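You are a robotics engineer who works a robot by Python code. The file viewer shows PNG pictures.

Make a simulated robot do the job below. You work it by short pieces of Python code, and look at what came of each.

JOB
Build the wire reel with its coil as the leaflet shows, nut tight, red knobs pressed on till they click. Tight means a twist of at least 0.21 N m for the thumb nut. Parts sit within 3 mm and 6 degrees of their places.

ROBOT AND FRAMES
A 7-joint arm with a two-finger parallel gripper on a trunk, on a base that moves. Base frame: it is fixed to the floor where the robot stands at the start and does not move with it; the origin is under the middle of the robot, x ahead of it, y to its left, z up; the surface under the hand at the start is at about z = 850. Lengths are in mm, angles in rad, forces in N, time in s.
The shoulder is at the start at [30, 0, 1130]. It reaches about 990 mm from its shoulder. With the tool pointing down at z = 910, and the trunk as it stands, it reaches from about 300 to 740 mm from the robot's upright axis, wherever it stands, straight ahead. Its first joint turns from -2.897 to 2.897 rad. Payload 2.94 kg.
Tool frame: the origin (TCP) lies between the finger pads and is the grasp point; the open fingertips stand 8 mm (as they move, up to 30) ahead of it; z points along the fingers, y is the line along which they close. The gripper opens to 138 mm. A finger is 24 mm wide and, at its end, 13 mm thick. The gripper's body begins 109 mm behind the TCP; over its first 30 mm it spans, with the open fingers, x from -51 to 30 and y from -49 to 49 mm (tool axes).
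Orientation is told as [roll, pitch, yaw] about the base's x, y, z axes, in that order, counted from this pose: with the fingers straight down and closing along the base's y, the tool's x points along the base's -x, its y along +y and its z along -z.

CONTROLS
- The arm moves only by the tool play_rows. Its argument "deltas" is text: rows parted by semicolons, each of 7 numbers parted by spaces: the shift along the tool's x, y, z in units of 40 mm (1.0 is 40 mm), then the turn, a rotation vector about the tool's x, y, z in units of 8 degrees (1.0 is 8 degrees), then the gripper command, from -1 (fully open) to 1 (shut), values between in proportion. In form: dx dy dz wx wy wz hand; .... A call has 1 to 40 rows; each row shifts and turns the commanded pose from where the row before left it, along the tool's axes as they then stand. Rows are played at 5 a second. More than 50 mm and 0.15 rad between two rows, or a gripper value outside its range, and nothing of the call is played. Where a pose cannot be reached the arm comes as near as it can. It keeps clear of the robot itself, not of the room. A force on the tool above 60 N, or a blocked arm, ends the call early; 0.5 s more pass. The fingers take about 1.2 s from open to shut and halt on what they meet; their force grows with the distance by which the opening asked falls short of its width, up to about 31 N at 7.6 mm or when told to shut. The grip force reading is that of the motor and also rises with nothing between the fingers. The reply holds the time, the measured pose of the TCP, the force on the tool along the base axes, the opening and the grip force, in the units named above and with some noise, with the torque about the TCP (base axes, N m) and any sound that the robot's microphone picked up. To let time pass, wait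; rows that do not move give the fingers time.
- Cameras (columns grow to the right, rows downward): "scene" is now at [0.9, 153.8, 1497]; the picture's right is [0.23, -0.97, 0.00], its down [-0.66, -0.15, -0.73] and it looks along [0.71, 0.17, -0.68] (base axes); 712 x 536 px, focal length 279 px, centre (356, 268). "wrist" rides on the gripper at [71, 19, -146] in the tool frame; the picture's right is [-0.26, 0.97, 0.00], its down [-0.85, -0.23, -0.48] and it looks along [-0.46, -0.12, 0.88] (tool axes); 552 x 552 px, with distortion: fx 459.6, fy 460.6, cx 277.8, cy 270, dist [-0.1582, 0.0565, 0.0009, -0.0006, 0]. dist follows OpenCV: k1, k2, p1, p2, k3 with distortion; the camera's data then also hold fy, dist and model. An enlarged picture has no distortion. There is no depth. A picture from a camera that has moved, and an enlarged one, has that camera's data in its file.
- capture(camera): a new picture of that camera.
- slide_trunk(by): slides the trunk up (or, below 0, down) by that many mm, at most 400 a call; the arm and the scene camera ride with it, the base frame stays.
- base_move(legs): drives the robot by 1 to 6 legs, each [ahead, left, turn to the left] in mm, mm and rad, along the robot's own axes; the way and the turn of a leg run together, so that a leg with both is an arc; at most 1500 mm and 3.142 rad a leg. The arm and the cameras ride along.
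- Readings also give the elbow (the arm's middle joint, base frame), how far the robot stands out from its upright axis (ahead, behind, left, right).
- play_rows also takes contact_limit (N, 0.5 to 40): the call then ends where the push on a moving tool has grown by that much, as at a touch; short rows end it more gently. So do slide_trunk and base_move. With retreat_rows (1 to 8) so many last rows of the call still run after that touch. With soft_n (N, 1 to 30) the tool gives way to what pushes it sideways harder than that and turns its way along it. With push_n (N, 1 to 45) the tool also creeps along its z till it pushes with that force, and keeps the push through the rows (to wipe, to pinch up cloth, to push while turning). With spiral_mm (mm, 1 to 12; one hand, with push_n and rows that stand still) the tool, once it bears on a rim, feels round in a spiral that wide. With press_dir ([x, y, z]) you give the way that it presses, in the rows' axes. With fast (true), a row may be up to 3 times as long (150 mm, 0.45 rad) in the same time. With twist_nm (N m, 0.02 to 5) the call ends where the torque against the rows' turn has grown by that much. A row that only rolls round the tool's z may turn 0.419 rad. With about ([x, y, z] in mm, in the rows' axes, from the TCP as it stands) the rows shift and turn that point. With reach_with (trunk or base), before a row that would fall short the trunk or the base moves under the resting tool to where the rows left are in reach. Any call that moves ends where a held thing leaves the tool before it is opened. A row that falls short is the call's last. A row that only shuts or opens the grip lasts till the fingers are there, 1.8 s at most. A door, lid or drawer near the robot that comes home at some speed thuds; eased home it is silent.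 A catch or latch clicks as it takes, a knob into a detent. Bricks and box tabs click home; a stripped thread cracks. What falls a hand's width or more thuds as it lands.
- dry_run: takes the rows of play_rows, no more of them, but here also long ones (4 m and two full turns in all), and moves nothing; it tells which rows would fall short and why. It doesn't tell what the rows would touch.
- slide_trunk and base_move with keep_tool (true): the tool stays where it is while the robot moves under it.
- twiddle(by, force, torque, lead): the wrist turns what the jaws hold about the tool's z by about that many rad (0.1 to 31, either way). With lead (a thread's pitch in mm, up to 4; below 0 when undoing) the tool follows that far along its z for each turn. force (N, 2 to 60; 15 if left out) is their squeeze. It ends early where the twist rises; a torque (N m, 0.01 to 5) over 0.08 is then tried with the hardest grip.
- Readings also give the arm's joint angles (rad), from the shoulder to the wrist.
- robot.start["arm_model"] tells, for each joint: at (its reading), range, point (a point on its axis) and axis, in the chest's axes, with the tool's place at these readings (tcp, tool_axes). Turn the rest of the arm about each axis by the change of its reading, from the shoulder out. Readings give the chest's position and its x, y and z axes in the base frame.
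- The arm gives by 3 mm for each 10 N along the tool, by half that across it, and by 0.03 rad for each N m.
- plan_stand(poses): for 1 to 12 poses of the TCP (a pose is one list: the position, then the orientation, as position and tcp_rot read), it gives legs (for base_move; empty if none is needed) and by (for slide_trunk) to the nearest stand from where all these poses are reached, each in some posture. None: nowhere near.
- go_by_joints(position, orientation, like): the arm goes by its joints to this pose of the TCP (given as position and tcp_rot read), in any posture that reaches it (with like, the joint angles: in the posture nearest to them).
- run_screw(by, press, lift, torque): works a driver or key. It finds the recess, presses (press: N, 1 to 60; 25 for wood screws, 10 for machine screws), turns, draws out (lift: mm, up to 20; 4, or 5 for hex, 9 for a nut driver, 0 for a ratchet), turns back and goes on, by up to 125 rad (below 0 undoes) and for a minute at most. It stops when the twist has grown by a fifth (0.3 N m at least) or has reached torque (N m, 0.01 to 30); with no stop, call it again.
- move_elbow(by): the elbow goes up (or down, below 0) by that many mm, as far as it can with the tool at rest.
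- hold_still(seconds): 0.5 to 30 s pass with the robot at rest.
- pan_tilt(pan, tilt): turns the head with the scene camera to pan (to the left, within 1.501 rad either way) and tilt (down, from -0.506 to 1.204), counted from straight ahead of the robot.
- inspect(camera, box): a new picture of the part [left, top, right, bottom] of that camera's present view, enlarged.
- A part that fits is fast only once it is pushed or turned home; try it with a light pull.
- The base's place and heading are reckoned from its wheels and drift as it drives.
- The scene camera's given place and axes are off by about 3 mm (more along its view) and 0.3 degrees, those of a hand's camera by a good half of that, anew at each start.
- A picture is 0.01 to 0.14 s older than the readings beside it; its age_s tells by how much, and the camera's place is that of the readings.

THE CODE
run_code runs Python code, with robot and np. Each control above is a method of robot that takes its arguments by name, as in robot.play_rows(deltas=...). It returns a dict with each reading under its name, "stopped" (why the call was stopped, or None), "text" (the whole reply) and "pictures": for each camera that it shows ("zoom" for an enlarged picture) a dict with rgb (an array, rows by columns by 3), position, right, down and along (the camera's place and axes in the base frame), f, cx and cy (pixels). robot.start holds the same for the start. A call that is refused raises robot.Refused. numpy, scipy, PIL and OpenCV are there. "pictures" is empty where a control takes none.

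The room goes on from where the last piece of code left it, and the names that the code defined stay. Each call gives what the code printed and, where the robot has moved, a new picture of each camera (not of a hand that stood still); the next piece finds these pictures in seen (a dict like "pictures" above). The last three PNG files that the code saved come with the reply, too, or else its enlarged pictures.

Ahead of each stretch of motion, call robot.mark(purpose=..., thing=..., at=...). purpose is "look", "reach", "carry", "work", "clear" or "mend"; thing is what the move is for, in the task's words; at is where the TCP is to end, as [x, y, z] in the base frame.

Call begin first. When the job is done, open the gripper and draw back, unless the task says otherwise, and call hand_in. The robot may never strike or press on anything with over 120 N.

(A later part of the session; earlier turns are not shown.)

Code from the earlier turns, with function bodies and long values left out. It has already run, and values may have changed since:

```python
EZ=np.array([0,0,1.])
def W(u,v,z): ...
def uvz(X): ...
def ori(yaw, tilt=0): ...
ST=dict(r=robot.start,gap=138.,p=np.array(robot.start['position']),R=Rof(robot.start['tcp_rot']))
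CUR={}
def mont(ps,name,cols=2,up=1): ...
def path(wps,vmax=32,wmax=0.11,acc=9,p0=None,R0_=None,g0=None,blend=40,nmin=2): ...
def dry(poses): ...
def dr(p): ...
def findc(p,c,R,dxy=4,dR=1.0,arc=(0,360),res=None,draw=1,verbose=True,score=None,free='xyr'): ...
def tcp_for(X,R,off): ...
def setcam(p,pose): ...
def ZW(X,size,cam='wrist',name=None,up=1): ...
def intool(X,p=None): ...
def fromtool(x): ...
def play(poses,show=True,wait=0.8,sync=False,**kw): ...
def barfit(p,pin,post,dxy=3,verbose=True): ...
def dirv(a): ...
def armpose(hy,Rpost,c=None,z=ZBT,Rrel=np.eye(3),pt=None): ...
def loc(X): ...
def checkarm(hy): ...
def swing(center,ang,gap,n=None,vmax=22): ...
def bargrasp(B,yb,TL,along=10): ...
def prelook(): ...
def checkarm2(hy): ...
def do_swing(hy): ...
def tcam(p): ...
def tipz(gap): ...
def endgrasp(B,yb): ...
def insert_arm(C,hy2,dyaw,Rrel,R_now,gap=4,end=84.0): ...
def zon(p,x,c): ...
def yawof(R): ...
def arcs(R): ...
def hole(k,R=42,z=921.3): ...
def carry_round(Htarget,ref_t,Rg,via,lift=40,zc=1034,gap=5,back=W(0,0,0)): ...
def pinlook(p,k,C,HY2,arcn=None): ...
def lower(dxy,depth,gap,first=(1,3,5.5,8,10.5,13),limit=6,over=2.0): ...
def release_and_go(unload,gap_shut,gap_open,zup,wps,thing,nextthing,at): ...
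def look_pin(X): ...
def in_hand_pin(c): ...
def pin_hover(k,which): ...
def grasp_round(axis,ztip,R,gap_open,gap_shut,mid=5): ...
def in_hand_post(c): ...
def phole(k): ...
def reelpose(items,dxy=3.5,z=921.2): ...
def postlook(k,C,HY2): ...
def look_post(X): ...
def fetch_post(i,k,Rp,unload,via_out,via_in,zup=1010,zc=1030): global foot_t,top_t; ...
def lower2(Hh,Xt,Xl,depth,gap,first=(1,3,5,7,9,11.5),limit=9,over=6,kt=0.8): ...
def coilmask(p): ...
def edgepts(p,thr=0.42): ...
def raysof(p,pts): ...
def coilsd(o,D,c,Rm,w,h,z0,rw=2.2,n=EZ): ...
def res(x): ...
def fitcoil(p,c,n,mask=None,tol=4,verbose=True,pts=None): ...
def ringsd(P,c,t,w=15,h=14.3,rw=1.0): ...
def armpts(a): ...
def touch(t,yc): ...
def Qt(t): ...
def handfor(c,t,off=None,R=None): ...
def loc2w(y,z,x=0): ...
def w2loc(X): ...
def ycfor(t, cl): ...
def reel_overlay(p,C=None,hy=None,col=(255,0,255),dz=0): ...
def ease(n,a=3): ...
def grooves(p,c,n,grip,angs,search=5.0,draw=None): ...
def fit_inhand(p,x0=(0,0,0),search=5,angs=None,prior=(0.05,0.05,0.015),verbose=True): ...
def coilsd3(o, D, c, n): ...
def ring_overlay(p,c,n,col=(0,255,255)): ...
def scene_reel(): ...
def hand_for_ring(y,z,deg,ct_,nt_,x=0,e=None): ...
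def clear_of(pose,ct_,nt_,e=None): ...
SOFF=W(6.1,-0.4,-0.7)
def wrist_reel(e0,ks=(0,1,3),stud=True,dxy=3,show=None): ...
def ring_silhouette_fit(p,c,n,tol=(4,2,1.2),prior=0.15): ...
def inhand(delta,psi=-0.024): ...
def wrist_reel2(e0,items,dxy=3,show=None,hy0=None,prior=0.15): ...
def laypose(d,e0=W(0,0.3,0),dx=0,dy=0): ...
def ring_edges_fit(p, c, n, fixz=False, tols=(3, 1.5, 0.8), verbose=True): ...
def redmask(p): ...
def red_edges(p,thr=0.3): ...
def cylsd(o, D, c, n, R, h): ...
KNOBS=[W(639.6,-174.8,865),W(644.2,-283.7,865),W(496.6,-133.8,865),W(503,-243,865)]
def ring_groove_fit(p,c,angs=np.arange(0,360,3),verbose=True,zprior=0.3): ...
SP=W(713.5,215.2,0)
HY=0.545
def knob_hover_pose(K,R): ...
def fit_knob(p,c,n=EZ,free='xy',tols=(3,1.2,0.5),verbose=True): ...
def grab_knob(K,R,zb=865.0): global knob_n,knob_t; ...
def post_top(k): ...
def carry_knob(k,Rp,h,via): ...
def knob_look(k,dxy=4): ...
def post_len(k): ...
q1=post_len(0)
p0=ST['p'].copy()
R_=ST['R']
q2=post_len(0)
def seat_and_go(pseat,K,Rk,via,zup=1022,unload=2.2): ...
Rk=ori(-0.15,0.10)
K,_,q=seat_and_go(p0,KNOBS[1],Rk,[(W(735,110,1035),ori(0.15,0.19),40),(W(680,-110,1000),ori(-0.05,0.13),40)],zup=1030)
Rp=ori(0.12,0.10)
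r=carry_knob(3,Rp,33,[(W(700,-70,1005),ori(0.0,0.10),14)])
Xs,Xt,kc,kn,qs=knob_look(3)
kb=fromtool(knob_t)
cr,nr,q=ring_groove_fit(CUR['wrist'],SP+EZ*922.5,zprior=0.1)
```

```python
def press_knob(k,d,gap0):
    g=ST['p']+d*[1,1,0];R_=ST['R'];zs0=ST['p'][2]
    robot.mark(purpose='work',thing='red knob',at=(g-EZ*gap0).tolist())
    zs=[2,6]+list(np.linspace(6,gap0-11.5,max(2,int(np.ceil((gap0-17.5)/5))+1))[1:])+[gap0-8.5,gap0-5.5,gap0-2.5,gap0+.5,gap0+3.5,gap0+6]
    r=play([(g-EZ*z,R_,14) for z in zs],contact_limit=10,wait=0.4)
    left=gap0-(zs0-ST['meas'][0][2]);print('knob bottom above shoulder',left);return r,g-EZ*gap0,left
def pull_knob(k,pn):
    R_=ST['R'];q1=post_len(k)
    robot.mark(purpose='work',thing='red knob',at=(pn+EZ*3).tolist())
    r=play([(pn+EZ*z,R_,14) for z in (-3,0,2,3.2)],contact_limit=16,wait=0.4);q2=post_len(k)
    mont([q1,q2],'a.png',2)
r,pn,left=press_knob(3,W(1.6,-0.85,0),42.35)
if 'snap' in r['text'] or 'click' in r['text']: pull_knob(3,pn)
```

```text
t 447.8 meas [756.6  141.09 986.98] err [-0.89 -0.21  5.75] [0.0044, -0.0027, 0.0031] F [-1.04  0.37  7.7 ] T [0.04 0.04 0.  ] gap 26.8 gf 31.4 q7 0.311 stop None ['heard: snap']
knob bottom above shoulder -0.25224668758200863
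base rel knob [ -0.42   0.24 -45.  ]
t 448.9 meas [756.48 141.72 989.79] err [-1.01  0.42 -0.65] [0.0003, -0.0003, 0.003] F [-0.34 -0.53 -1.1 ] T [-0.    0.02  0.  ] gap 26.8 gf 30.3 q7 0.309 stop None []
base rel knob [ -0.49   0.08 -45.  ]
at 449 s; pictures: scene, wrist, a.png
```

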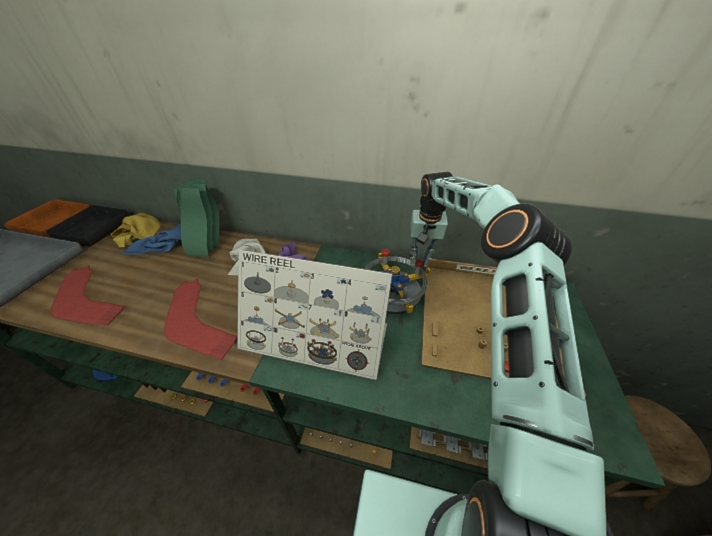

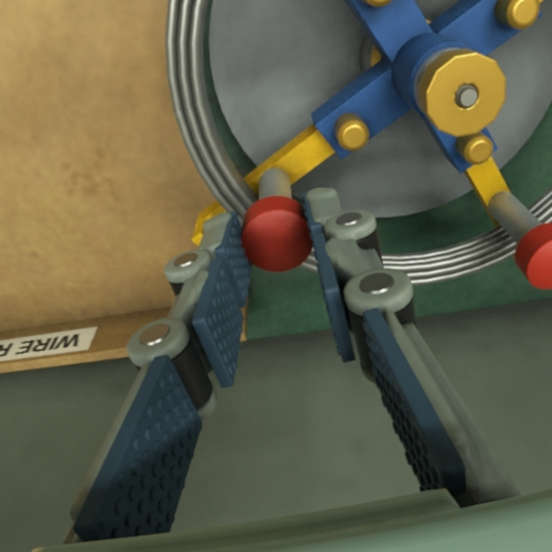

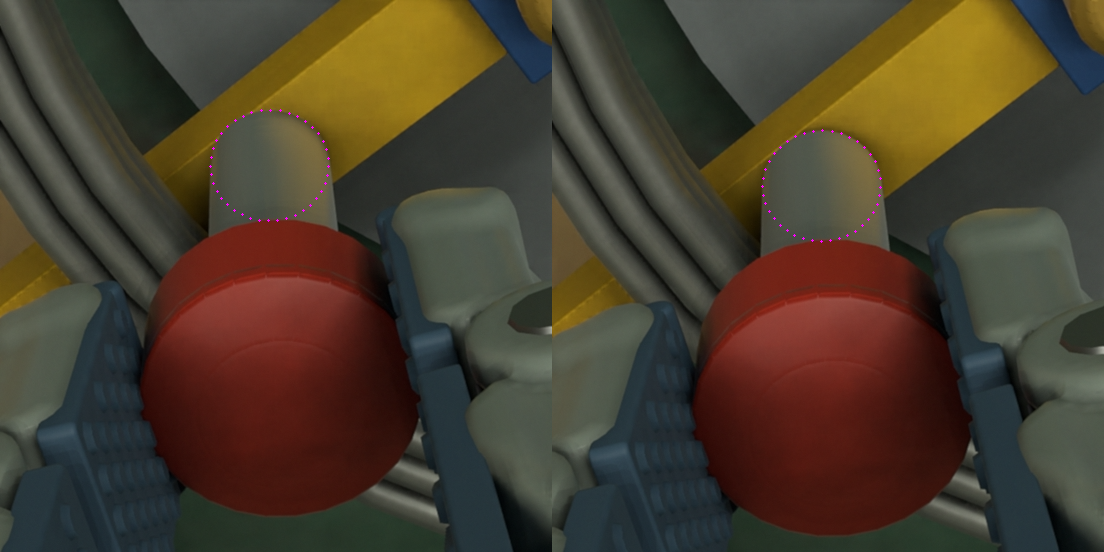

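```python
Rk=ori(-0.2,0.06)
K,_,q=seat_and_go(pn-EZ*3,KNOBS[3],Rk,[(W(660,-10,1010),ori(0.0,0.08),40)],zup=1025,unload=2.6)
mont([q,ZW(SP+SOFF+EZ*935,80,cam='scene')],'a.png',2)
```

```text
t 449.6 meas [757.43 141.9  985.63] err [-0.06  0.6   1.4 ] [0.0001, -0.0017, 0.0019] F [-1.11  0.49  3.4 ] T [0.   0.02 0.04] gap 26.8 gf 30.4 q7 0.309 stop None []
20 every row is in reach
t 454.8 meas [ 499.48 -241.17  926.84] err [-0.96  0.34  1.61] [0.0001, -0.0008, -0.0028] F [-0.34  0.29  0.  ] T [0. 0. 0.] gap 40.3 gf 0.1 q7 0.176 stop None []
knob [ 500.37 -253.66  864.37] [0. 0. 1.] 309 326 res 0.04
at 455 s; pictures: scene, wrist, a.png
```

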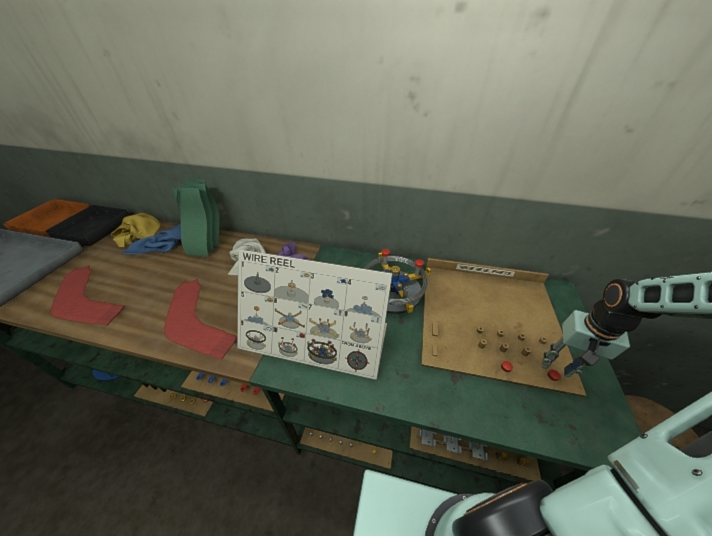

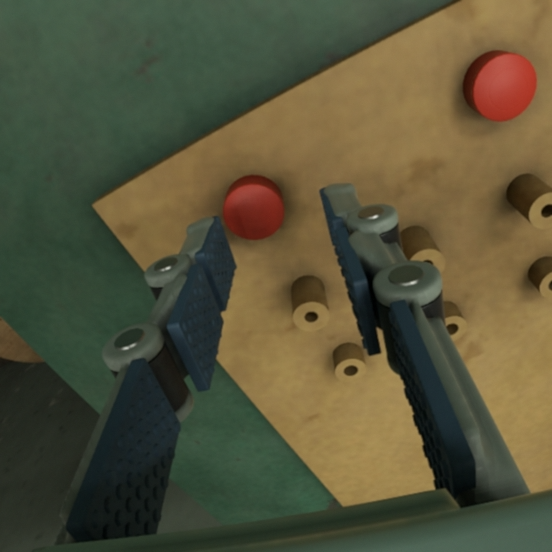

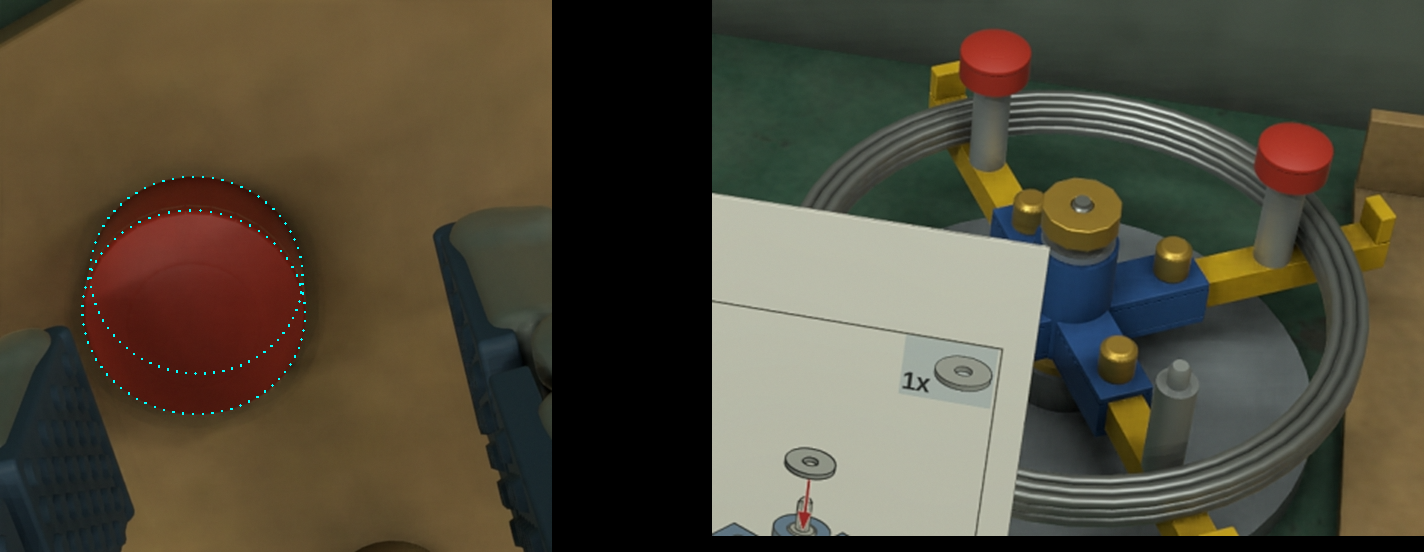

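```python
K3,_,_=fit_knob(ZW(KNOBS[2]+EZ*6,110),KNOBS[2],tols=(6,3,1.2,.5));KNOBS[2]=K3
def grab_knob(K,R,zb=865.0):
    global knob_t,knob_n
    tl=np.arcsin(np.clip(np.linalg.norm(R[:2,2]),0,1));hd=dirv(yawof(R))
    g=tcp_for(K*[1,1,0]+EZ*(zb+1.0+12*np.sin(tl))+hd*4.5*np.tan(tl),R,[0.45,-0.95,24.3])
    r=play(path([(g-R[:,2]*17,R,39),(g,R,38)],vmax=15,acc=5,blend=6)+[(g,R,14),(g,R,14)])
    kc,kn,q=fit_knob(ZW(K+EZ*6,150),K*[1,1,0]+EZ*zb,free='xyz');knob_t=intool(kc);knob_n=ST['view'][1].T@EZ
    print('in tool',knob_t,knob_n);return r,q
r,q=grab_knob(K,Rk,K[2]*0.7+865*0.3);assert 26<r['finger_gap']<29
Rp=ori(0.05,0.06)
r=carry_knob(1,Rp,35,[(W(590,-40,1005),ori(-0.05,0.06),14),(W(655,150,1040),Rp,14)])
Xs,Xt,kc,kn,qs=knob_look(1);kb=fromtool(knob_t);print('stud-knob',uvz(Xt-kb),uvz(Xs-kb))
cr,nr,q=ring_groove_fit(CUR['wrist'],SP+EZ*922.5,zprior=0.1)
mont(qs,'a.png',2)
```

```text
knob [ 496.28 -133.45  865.  ] [0. 0. 1.] 440 722 res 0.04
t 457.1 meas [ 500.26 -253.04  891.43] err [ 0.43 -0.46  0.87] [0.001, 0.0014, -0.0018] F [ 0.26 -0.48 -0.06] T [-0.02 -0.03  0.02] gap 27.6 gf 31.1 q7 0.187 stop None []
knob [ 500.02 -253.68  864.59] [0. 0. 1.] 308 440 res 0.03
in tool [ 1.31 -0.94 26.2 ] [-0.06  0.   -1.  ]
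23 every row is in reach
t 462.2 meas [ 668.04  289.67 1030.08] err [-0.26 -0.51 -1.15] [-0.0032, -0.0016, -0.0007] F [ 0.48 -0.53 -0.3 ] T [-0.01 -0.01  0.01] gap 27.6 gf 30.8 q7 0.696 stop None []
knob [ 668.59  288.98 1004.54] [-0.01  0.    1.  ] 274 366 res 0.05
shoulder [669.72 290.85 961.     7.5 ] top [669.7  290.99 970.     2.82] knob moved [-0.04 -0.09  0.12]
stud-knob [  1.16   1.91 -34.66] [  1.18   1.78 -43.66]
ring [714.37 215.23 923.32] [0.01 0.   1.  ] 76 0.07
at 462 s; pictures: scene, wrist, a.png
```

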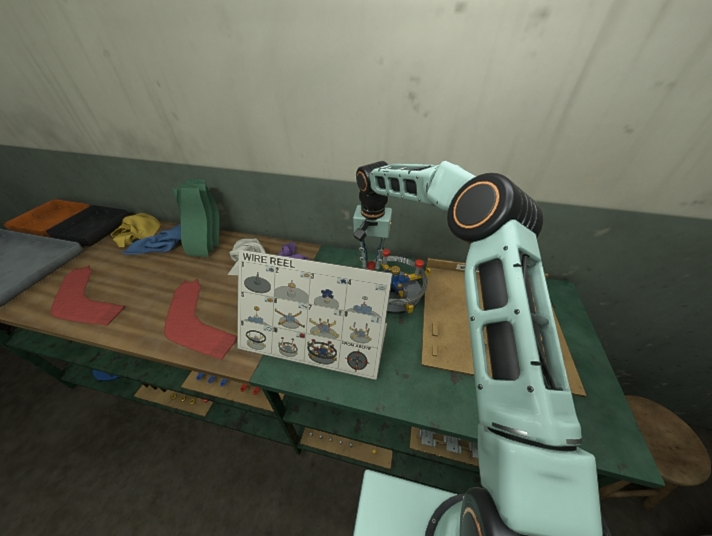

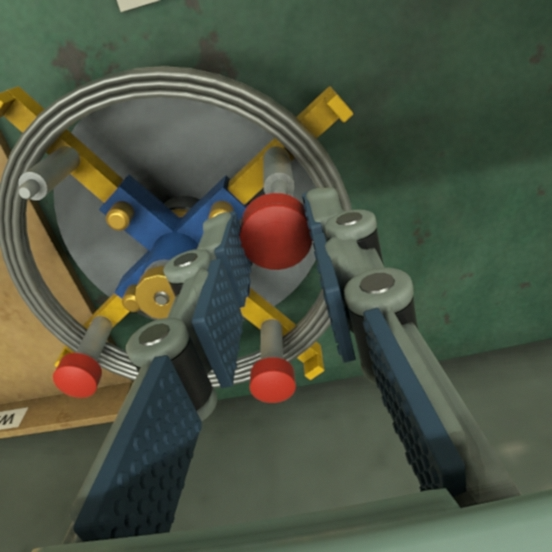

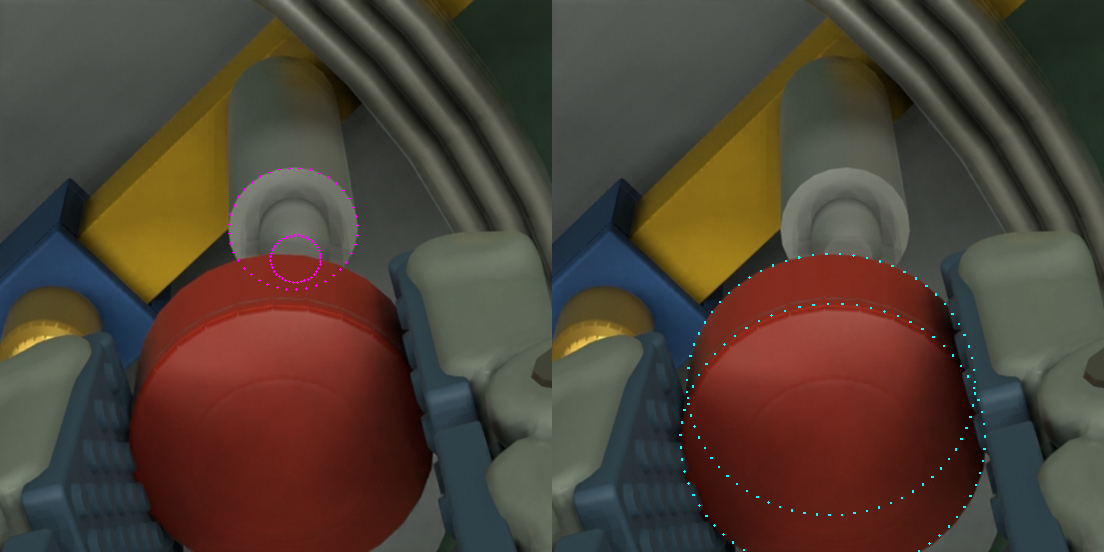

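```python
r,pn,left=press_knob(1,W(0.85,1.9,0),43.0)
if 'snap' in r['text'] or 'click' in r['text']: pull_knob(1,pn)
```

```text
t 465.2 meas [668.33 292.33 987.65] err [-0.73  0.41  5.77] [-0.0056, -0.0062, -0.0009] F [-0.46 -0.19  9.2 ] T [-0.17 -0.04 -0.01] gap 27.6 gf 30.9 q7 0.714 stop None ['heard: snap']
knob bottom above shoulder -0.2319407918912475
base rel knob [  0.3   -0.87 -45.  ]
t 466.3 meas [668.57 291.78 989.41] err [-0.5  -0.14 -1.67] [-0.0061, -0.0033, -0.0006] F [ 0.67 -3.06 -1.5 ] T [-0.14 -0.1  -0.01] gap 27.6 gf 31.5 q7 0.712 stop None []
base rel knob [  0.08  -0.58 -45.  ]
at 466 s; pictures: scene, wrist, a.png
```

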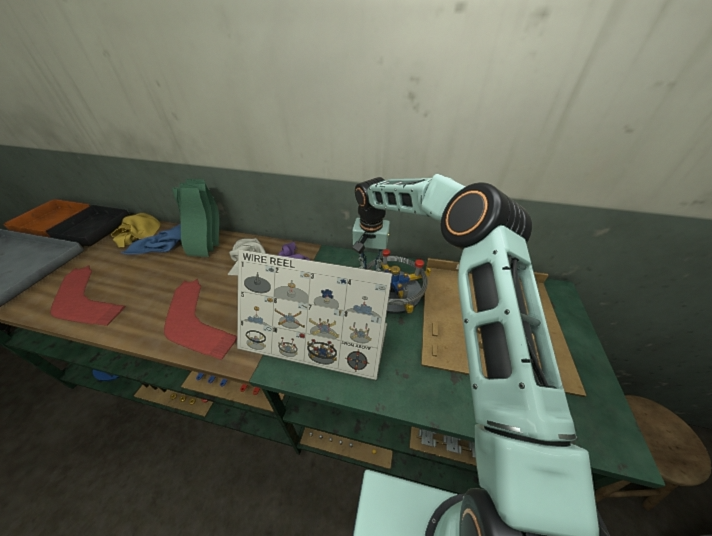

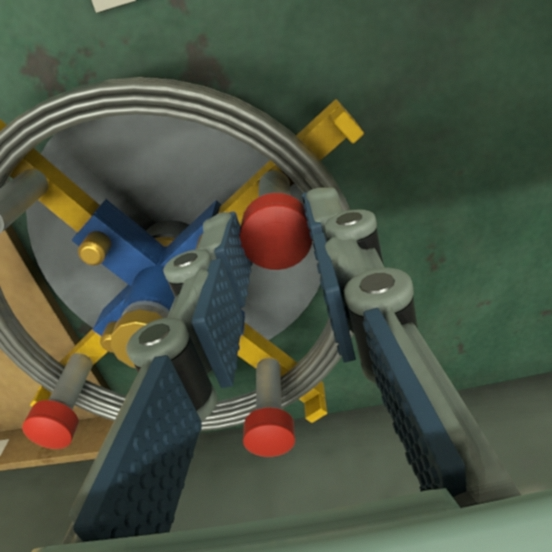

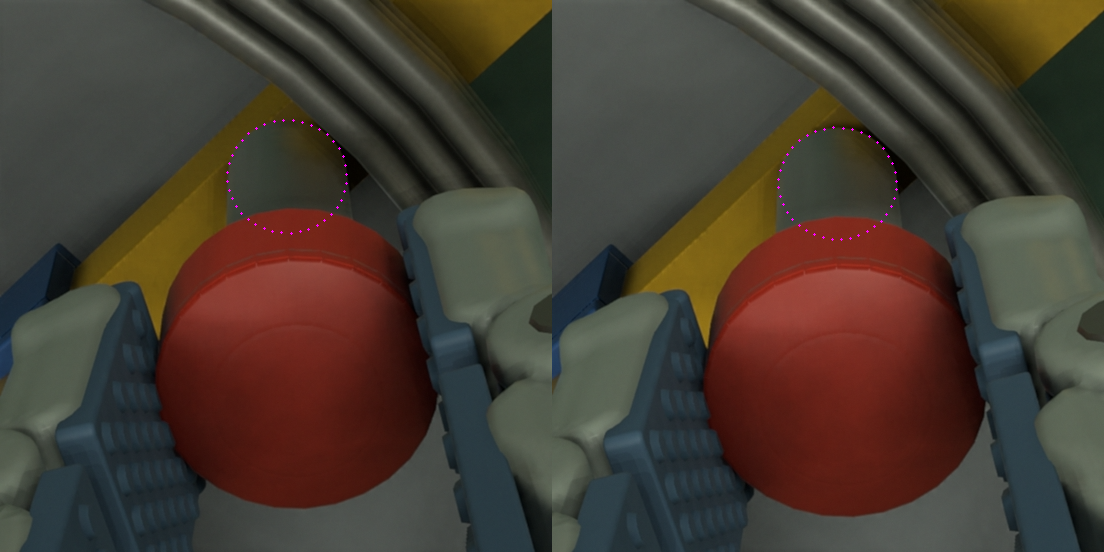

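```python
Rk=ori(0.1,0.06)
K,_,q=seat_and_go(pn-EZ*3.3+np.array([0.15,-0.7,0]),KNOBS[2],Rk,[(W(640,150,1030),ori(0.07,0.06),40),(W(560,-10,990),Rk,40)],zup=1028,unload=3)
mont([q,ZW(SP+SOFF+EZ*935,80,cam='scene')],'a.png',2)
```

```text
t 466.9 meas [668.45 291.8  985.79] err [-0.59  0.59  1.21] [-0.0048, -0.0078, 0.0012] F [ 2.11 -0.63  3.1 ] T [-0.14 -0.15  0.01] gap 27.6 gf 30.9 q7 0.714 stop None []
20 every row is in reach
t 472.1 meas [ 492.56 -132.07  925.86] err [-0.83  0.71  0.63] [-0.0026, 0.0036, 0.0035] F [ 0.44 -0.32  0.7 ] T [-0.02  0.03 -0.01] gap 39.3 gf 0.0 q7 0.194 stop None []
knob [ 496.48 -134.18  864.59] [0. 0. 1.] 313 323 res 0.04
at 472 s; pictures: scene, wrist, a.png
```

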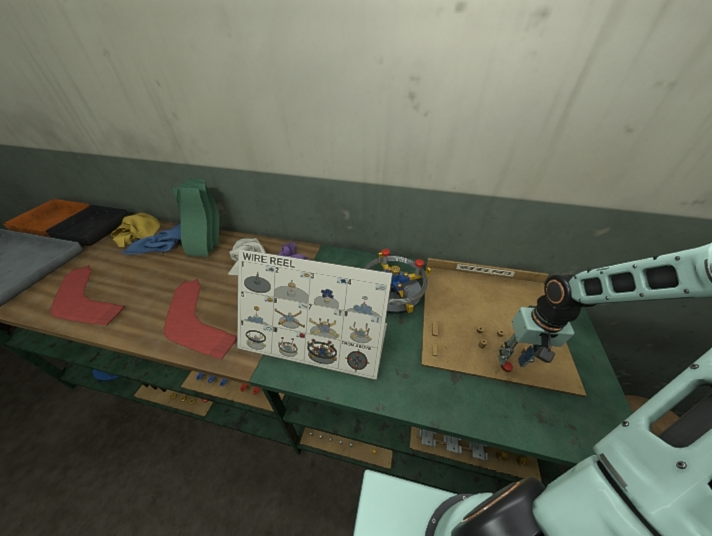

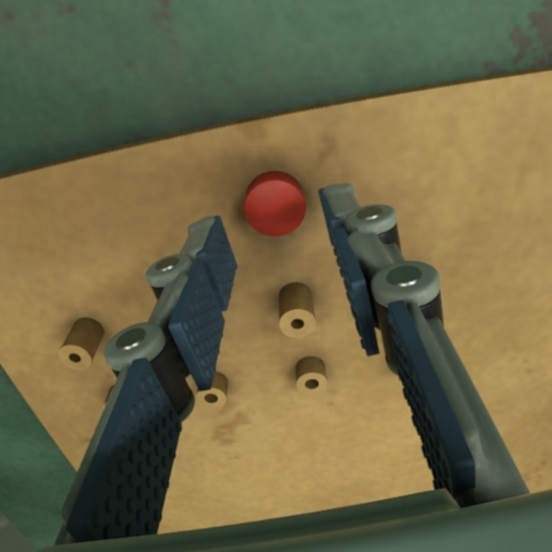

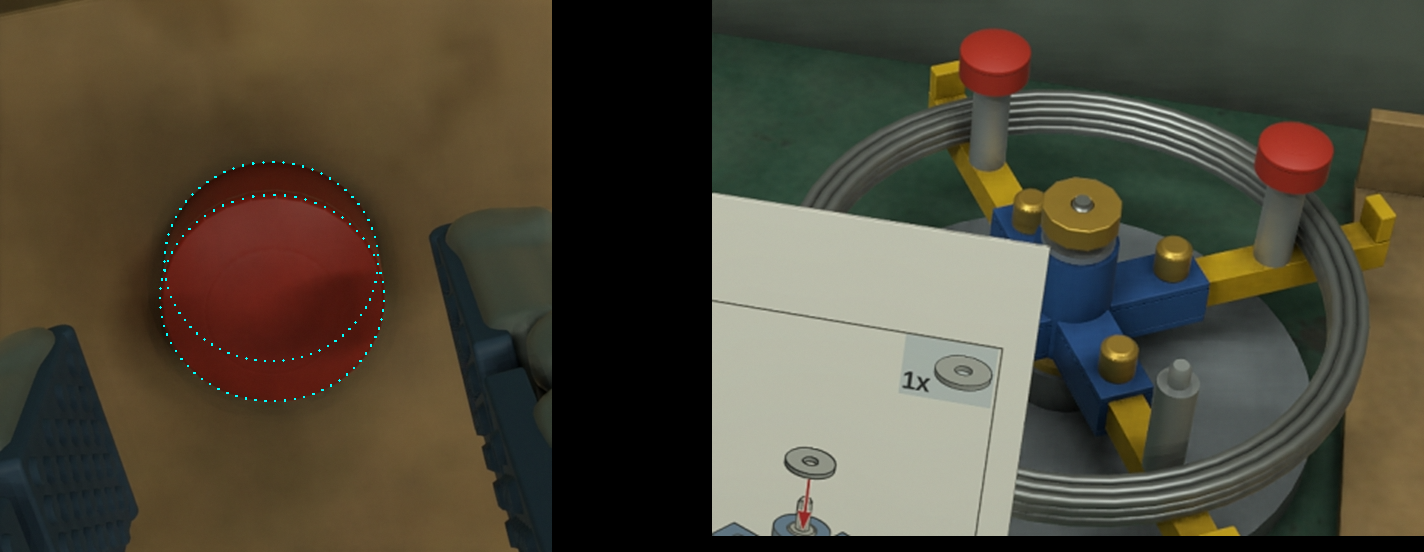

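```python
r,q=grab_knob(K,Rk,K[2]*0.7+865*0.3);assert 26<r['finger_gap']<29
Rp=ori(0.42,0.06)
r=carry_knob(2,Rp,35,[(W(575,20,1005),ori(0.28,0.06),14)])
Xs,Xt,kc,kn,qs=knob_look(2);kb=fromtool(knob_t);print('stud-knob',uvz(Xt-kb),uvz(Xs-kb))
cr,nr,q=ring_groove_fit(CUR['wrist'],SP+EZ*922.5,zprior=0.1)
mont(qs,'a.png',2)
```

```text
t 474.1 meas [ 495.67 -133.66  891.23] err [ 0.02 -0.34  0.52] [0.0014, 0.0003, -0.0033] F [-0.13  0.3   0.  ] T [-0.   -0.02 -0.02] gap 27.9 gf 31.2 q7 0.236 stop None []
knob [ 496.73 -134.22  865.23] [0. 0. 1.] 316 419 res 0.03
in tool [ 0.55 -0.92 25.65] [-0.06  0.   -1.  ]
16 every row is in reach
t 477.7 meas [ 637.33  171.21 1031.2 ] err [-0.84  0.47  0.56] [0.0005, -0.0064, -0.0013] F [-0.75 -0.53 -0.3 ] T [-0.01 -0.02 -0.03] gap 27.9 gf 31.0 q7 0.276 stop None []
knob [ 639.43  170.61 1004.93] [-0.01 -0.03  1.  ] 263 374 res 0.04
shoulder [640.45 170.32 961.     7.5 ] top [640.31 170.25 970.     2.78] knob moved [-0.22  0.08  0.26]
stud-knob [  1.06  -0.2  -35.17] [  1.21  -0.13 -44.17]
ring [714.71 215.15 922.22] [ 0.01 -0.    1.  ] 84 0.05
at 478 s; pictures: scene, wrist, a.png
```

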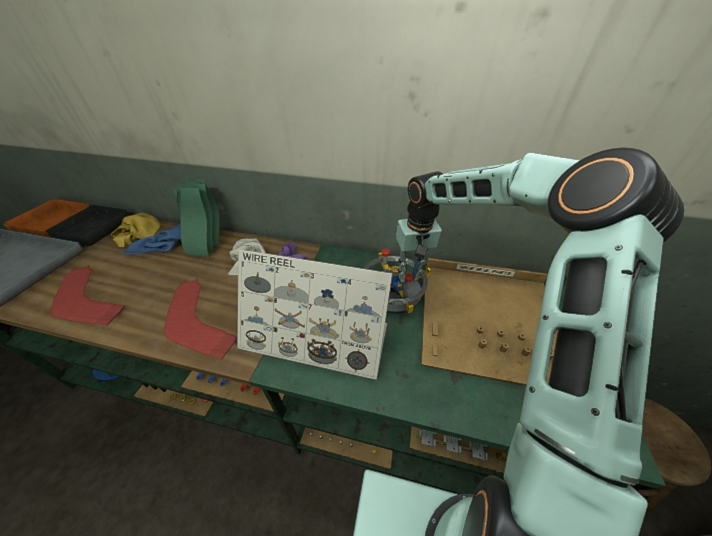

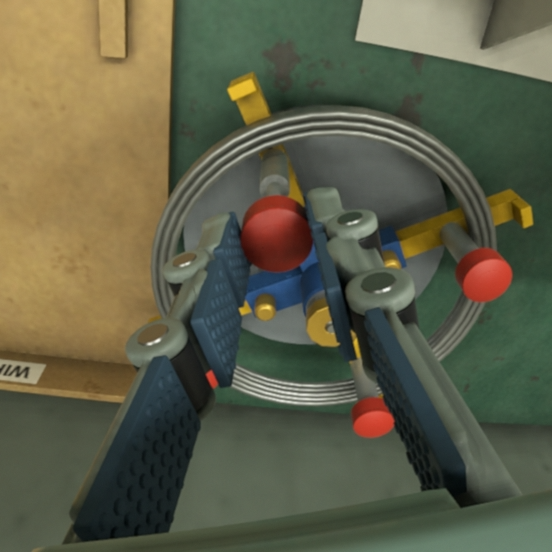

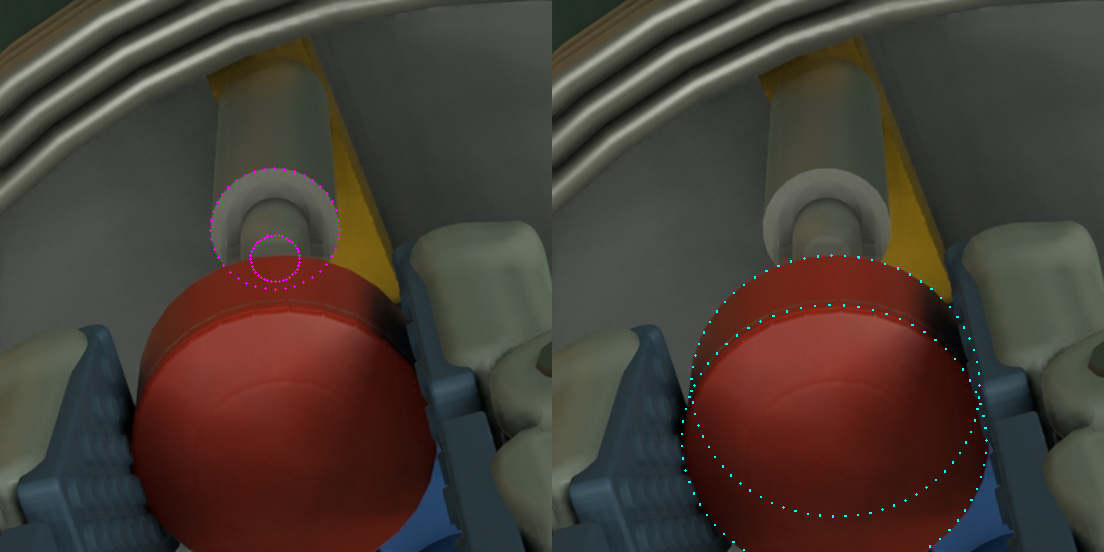

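```python
r,pn,left=press_knob(2,W(0.9,-0.15,0),44.0)
if 'snap' in r['text'] or 'click' in r['text']: pull_knob(2,pn)
```

```text
t 480.8 meas [638.5  170.77 985.78] err [-0.32  0.05  4.97] [0.0012, -0.0041, -0.0005] F [ 0.22 -1.19 10.8 ] T [-0.01 -0.12  0.  ] gap 27.9 gf 31.0 q7 0.309 stop None ['heard: snap']
knob bottom above shoulder -1.0273295847028976
base rel knob [ -2.62  -1.87 -45.  ]
t 482.0 meas [640.05 169.83 989.2 ] err [ 1.24 -0.9  -0.8 ] [0.0011, 0.0037, -0.0015] F [ 0.68  1.07 -1.1 ] T [ 0.05 -0.08  0.01] gap 27.9 gf 30.8 q7 0.298 stop None []
base rel knob [ -0.12  -0.54 -45.  ]
at 482 s; pictures: scene, wrist, a.png
```

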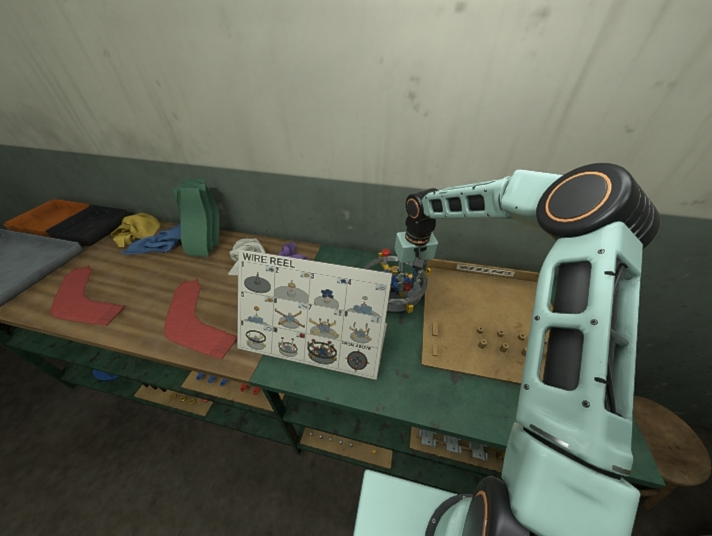

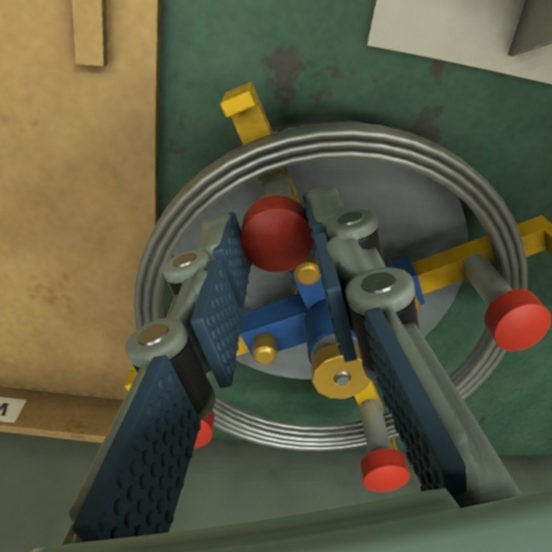

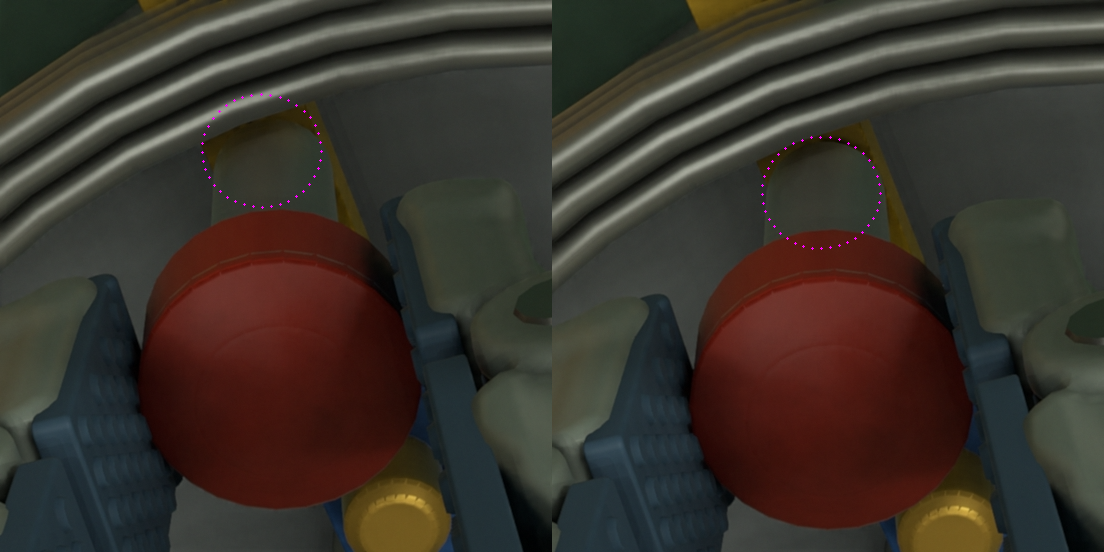

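```python
R_=ST['R'];pseat=pn-EZ*3;pq=pseat+EZ*2.6
robot.mark(purpose='work',thing='red knob',at=pseat.tolist())
play([((ST['p']+pseat)/2,R_,14),(pseat,R_,14),(pseat,R_,14)],wait=0)
pe=W(615,70,1095);Re=ori(0.62,0.06)
robot.mark(purpose='clear',thing='wire reel',at=pe.tolist())
play([(pq,R_,27),(pq,R_,42)],wait=0,show=False)
ps=path([(pq+EZ*50,R_,55),(pe,Re,138)],vmax=28,acc=7,blend=22);assert 'every' in dry(ps)
r=play(ps,wait=1.5)
mont([ZW(SP+SOFF+EZ*930,90,cam='scene')],'a.png',1)
mont([ZW(SP+EZ*930,330)],'b.png',1,up=2)
```

```text
t 482.9 meas [638.49 171.1  986.71] err [-0.32  0.37  2.9 ] [-0.0001, 0.0, -0.0007] F [-0.15  0.24  3.1 ] T [ 0.01 -0.01  0.  ] gap 27.9 gf 31.0 q7 0.302 stop None []
10 every row is in reach
t 486.1 meas [ 613.23   70.9  1094.8 ] err [-1.77  0.9  -0.2 ] [0.0038, -0.0034, 0.0007] F [ 0.99  0.26 -0.3 ] T [-0.03 -0.01  0.  ] gap 137.9 gf 0.0 q7 -0.098 stop None []
at 486 s; pictures: scene, wrist, a.png, b.png
```

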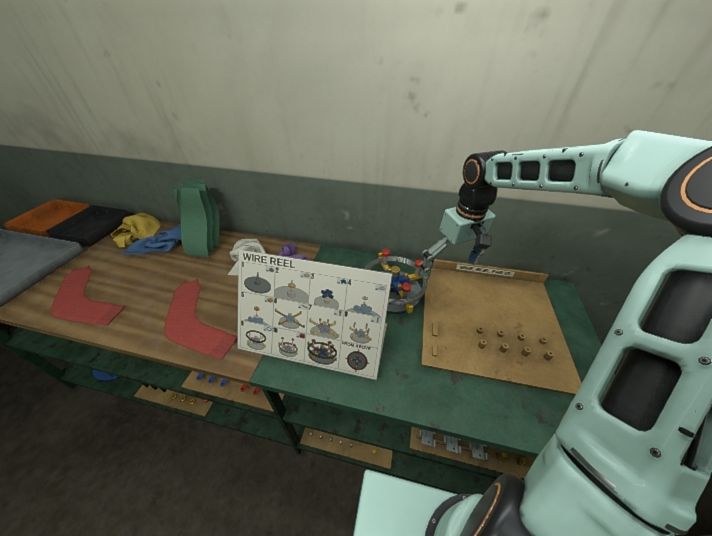

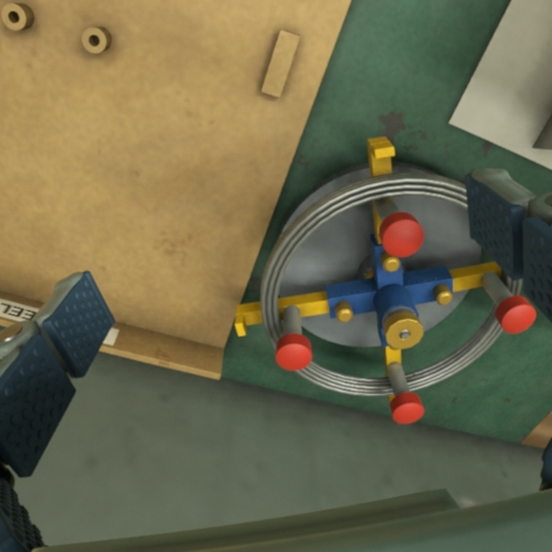

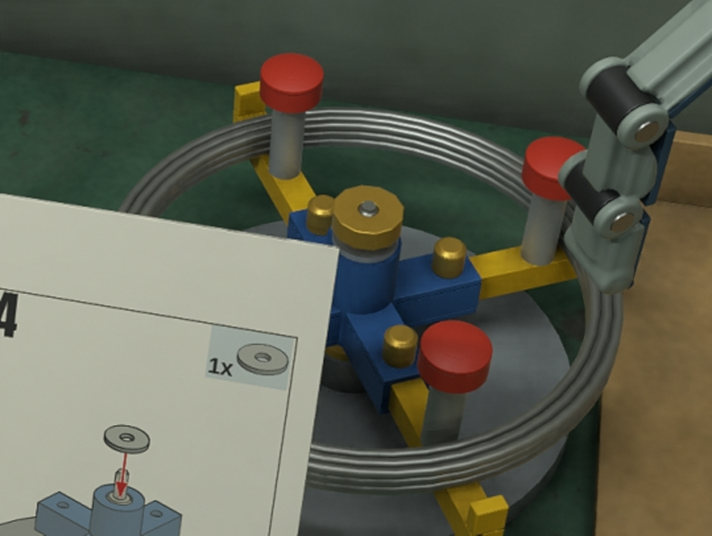

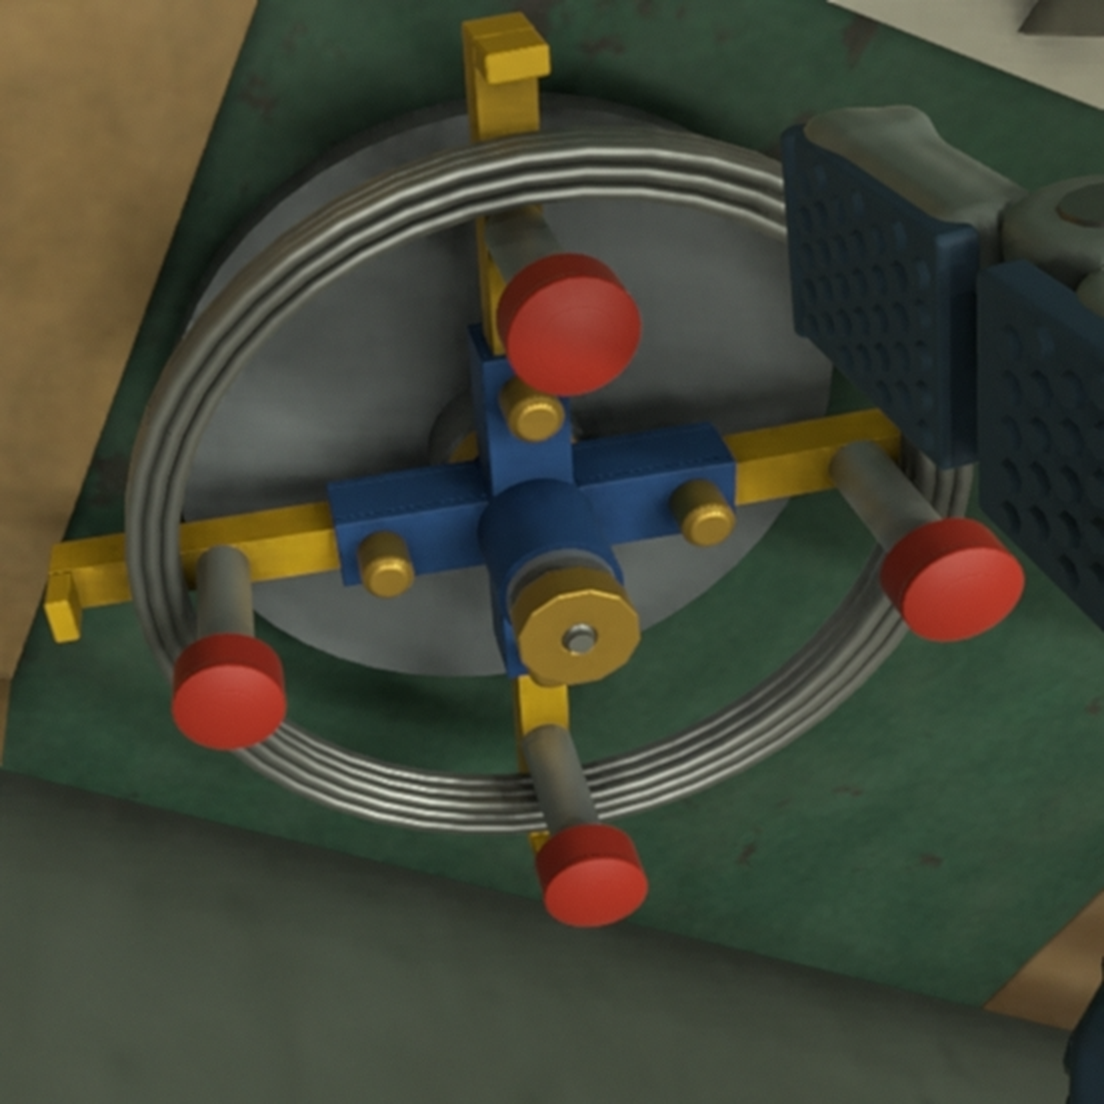

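```python
zz=ZW(SP+EZ*971.1,92);xs=findc(zz,uvz(SP+EZ*971.1),2.96,dR=.1,dxy=4,verbose=False);S=W(*xs[:3]);print('spindle',xs)
cr,nr,q=ring_groove_fit(CUR['wrist'],S*[1,1,0]+EZ*922.5,zprior=0.1);print('coil - spindle',uvz(cr-S)[:2])
ims=[]
for k in range(4):
    X=S*[1,1,0]+dirv(0.54+k*np.pi/2)*86.6+EZ*961
    z=ZW(X-EZ*18,92);kc,kn,q=fit_knob(z,X,free='xy',tols=(4,2,.6),verbose=False);d=uvz(kc-S)
    print(k,'knob R %.1f'%np.hypot(*d[:2]),'angle %.3f'%((np.arctan2(d[1],d[0])-k*np.pi/2+np.pi)%(2*np.pi)-np.pi));ims.append(z)
mont(ims+[ZW(SP+EZ*950,92),ZW(SP+EZ*890,92)],'a.png',3)
mont([ZW(SP+SOFF+EZ*935,47,cam='scene')],'b.png',1)
```

```text
spindle [713.98 212.79 971.1    2.94]
ring [714.24 214.06 921.88] [0.01 0.01 1.  ] 82 0.06
coil - spindle [0.25 1.26]
0 knob R 88.2 angle 0.543
1 knob R 88.9 angle 0.529
2 knob R 86.0 angle 0.528
3 knob R 86.9 angle 0.561
at 486 s; pictures: a.png, b.png
```

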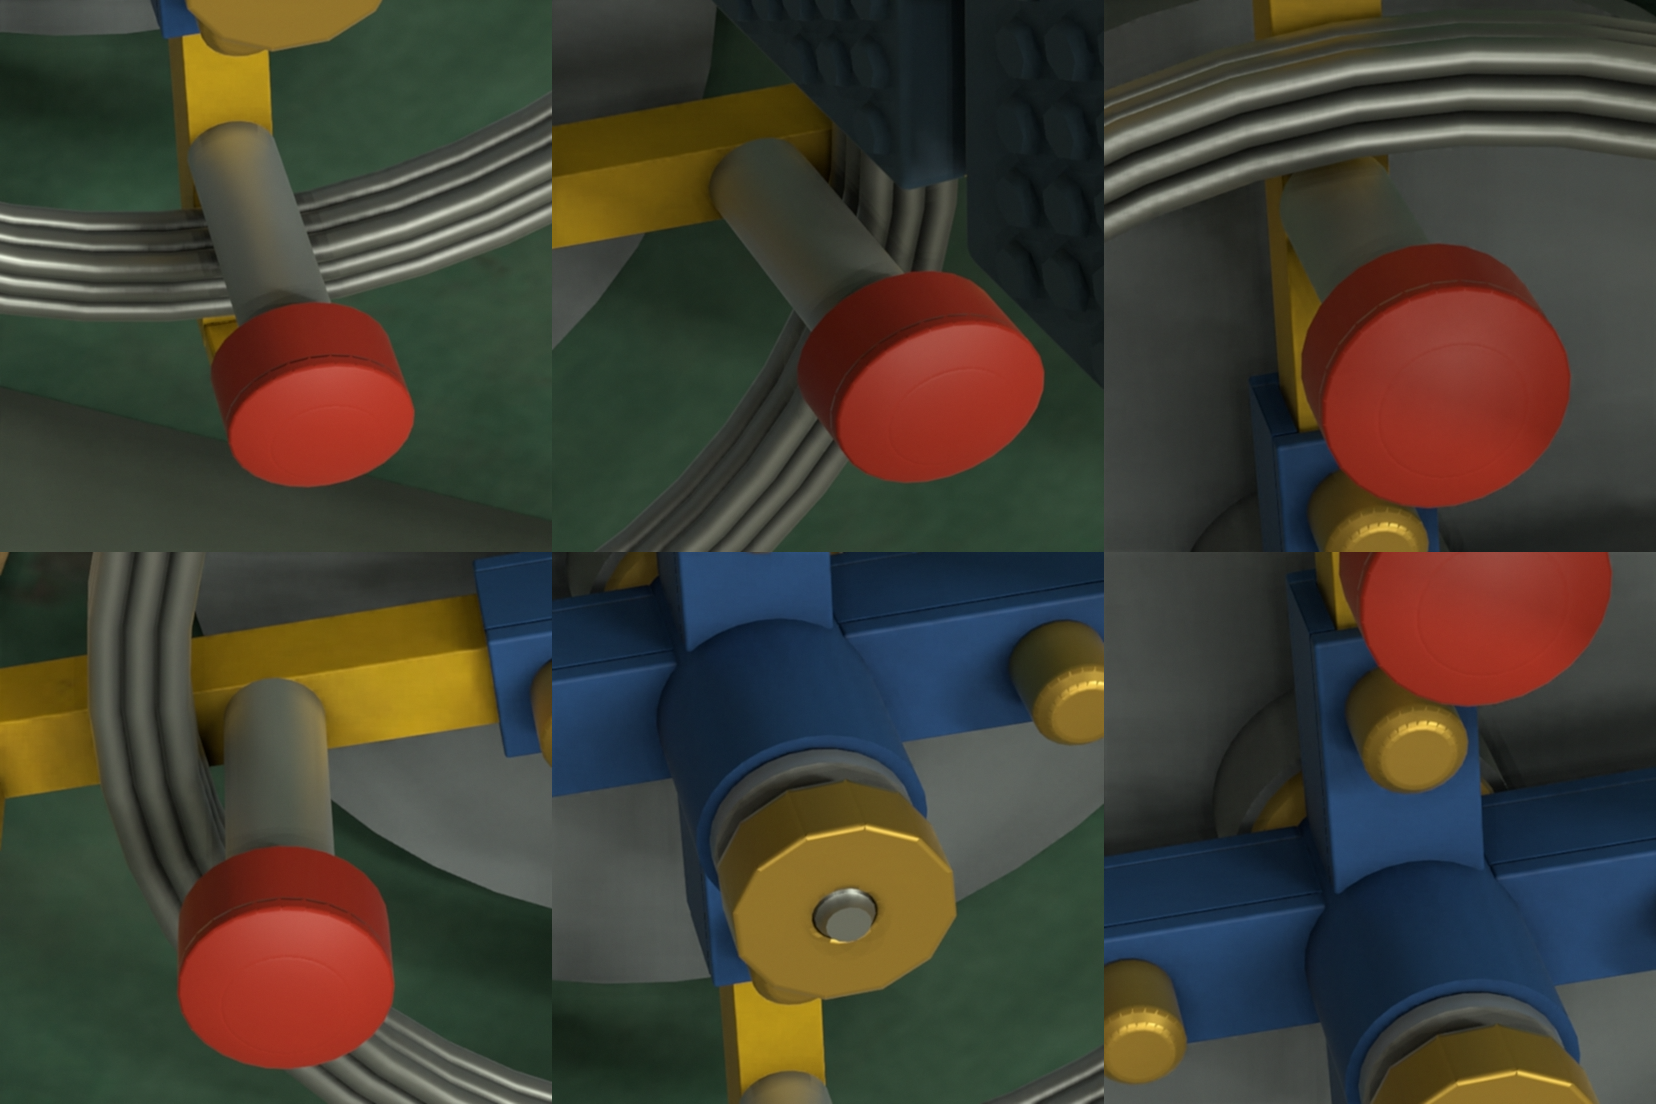

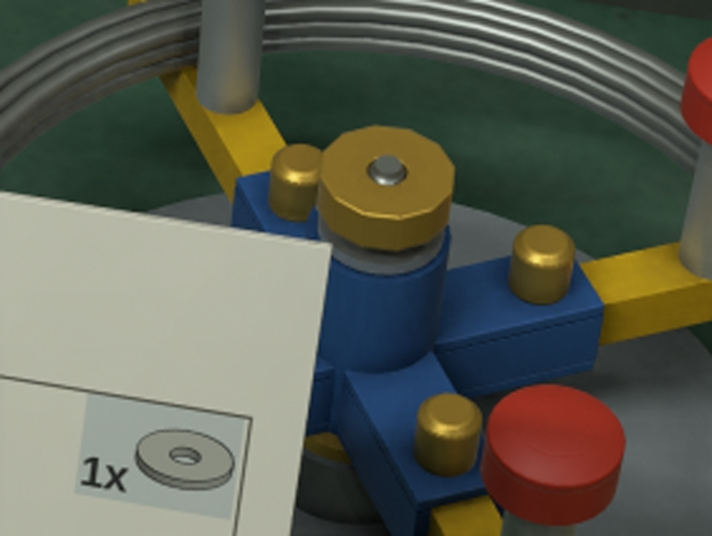

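Request:
hand_in()

```text
Handed in.
```

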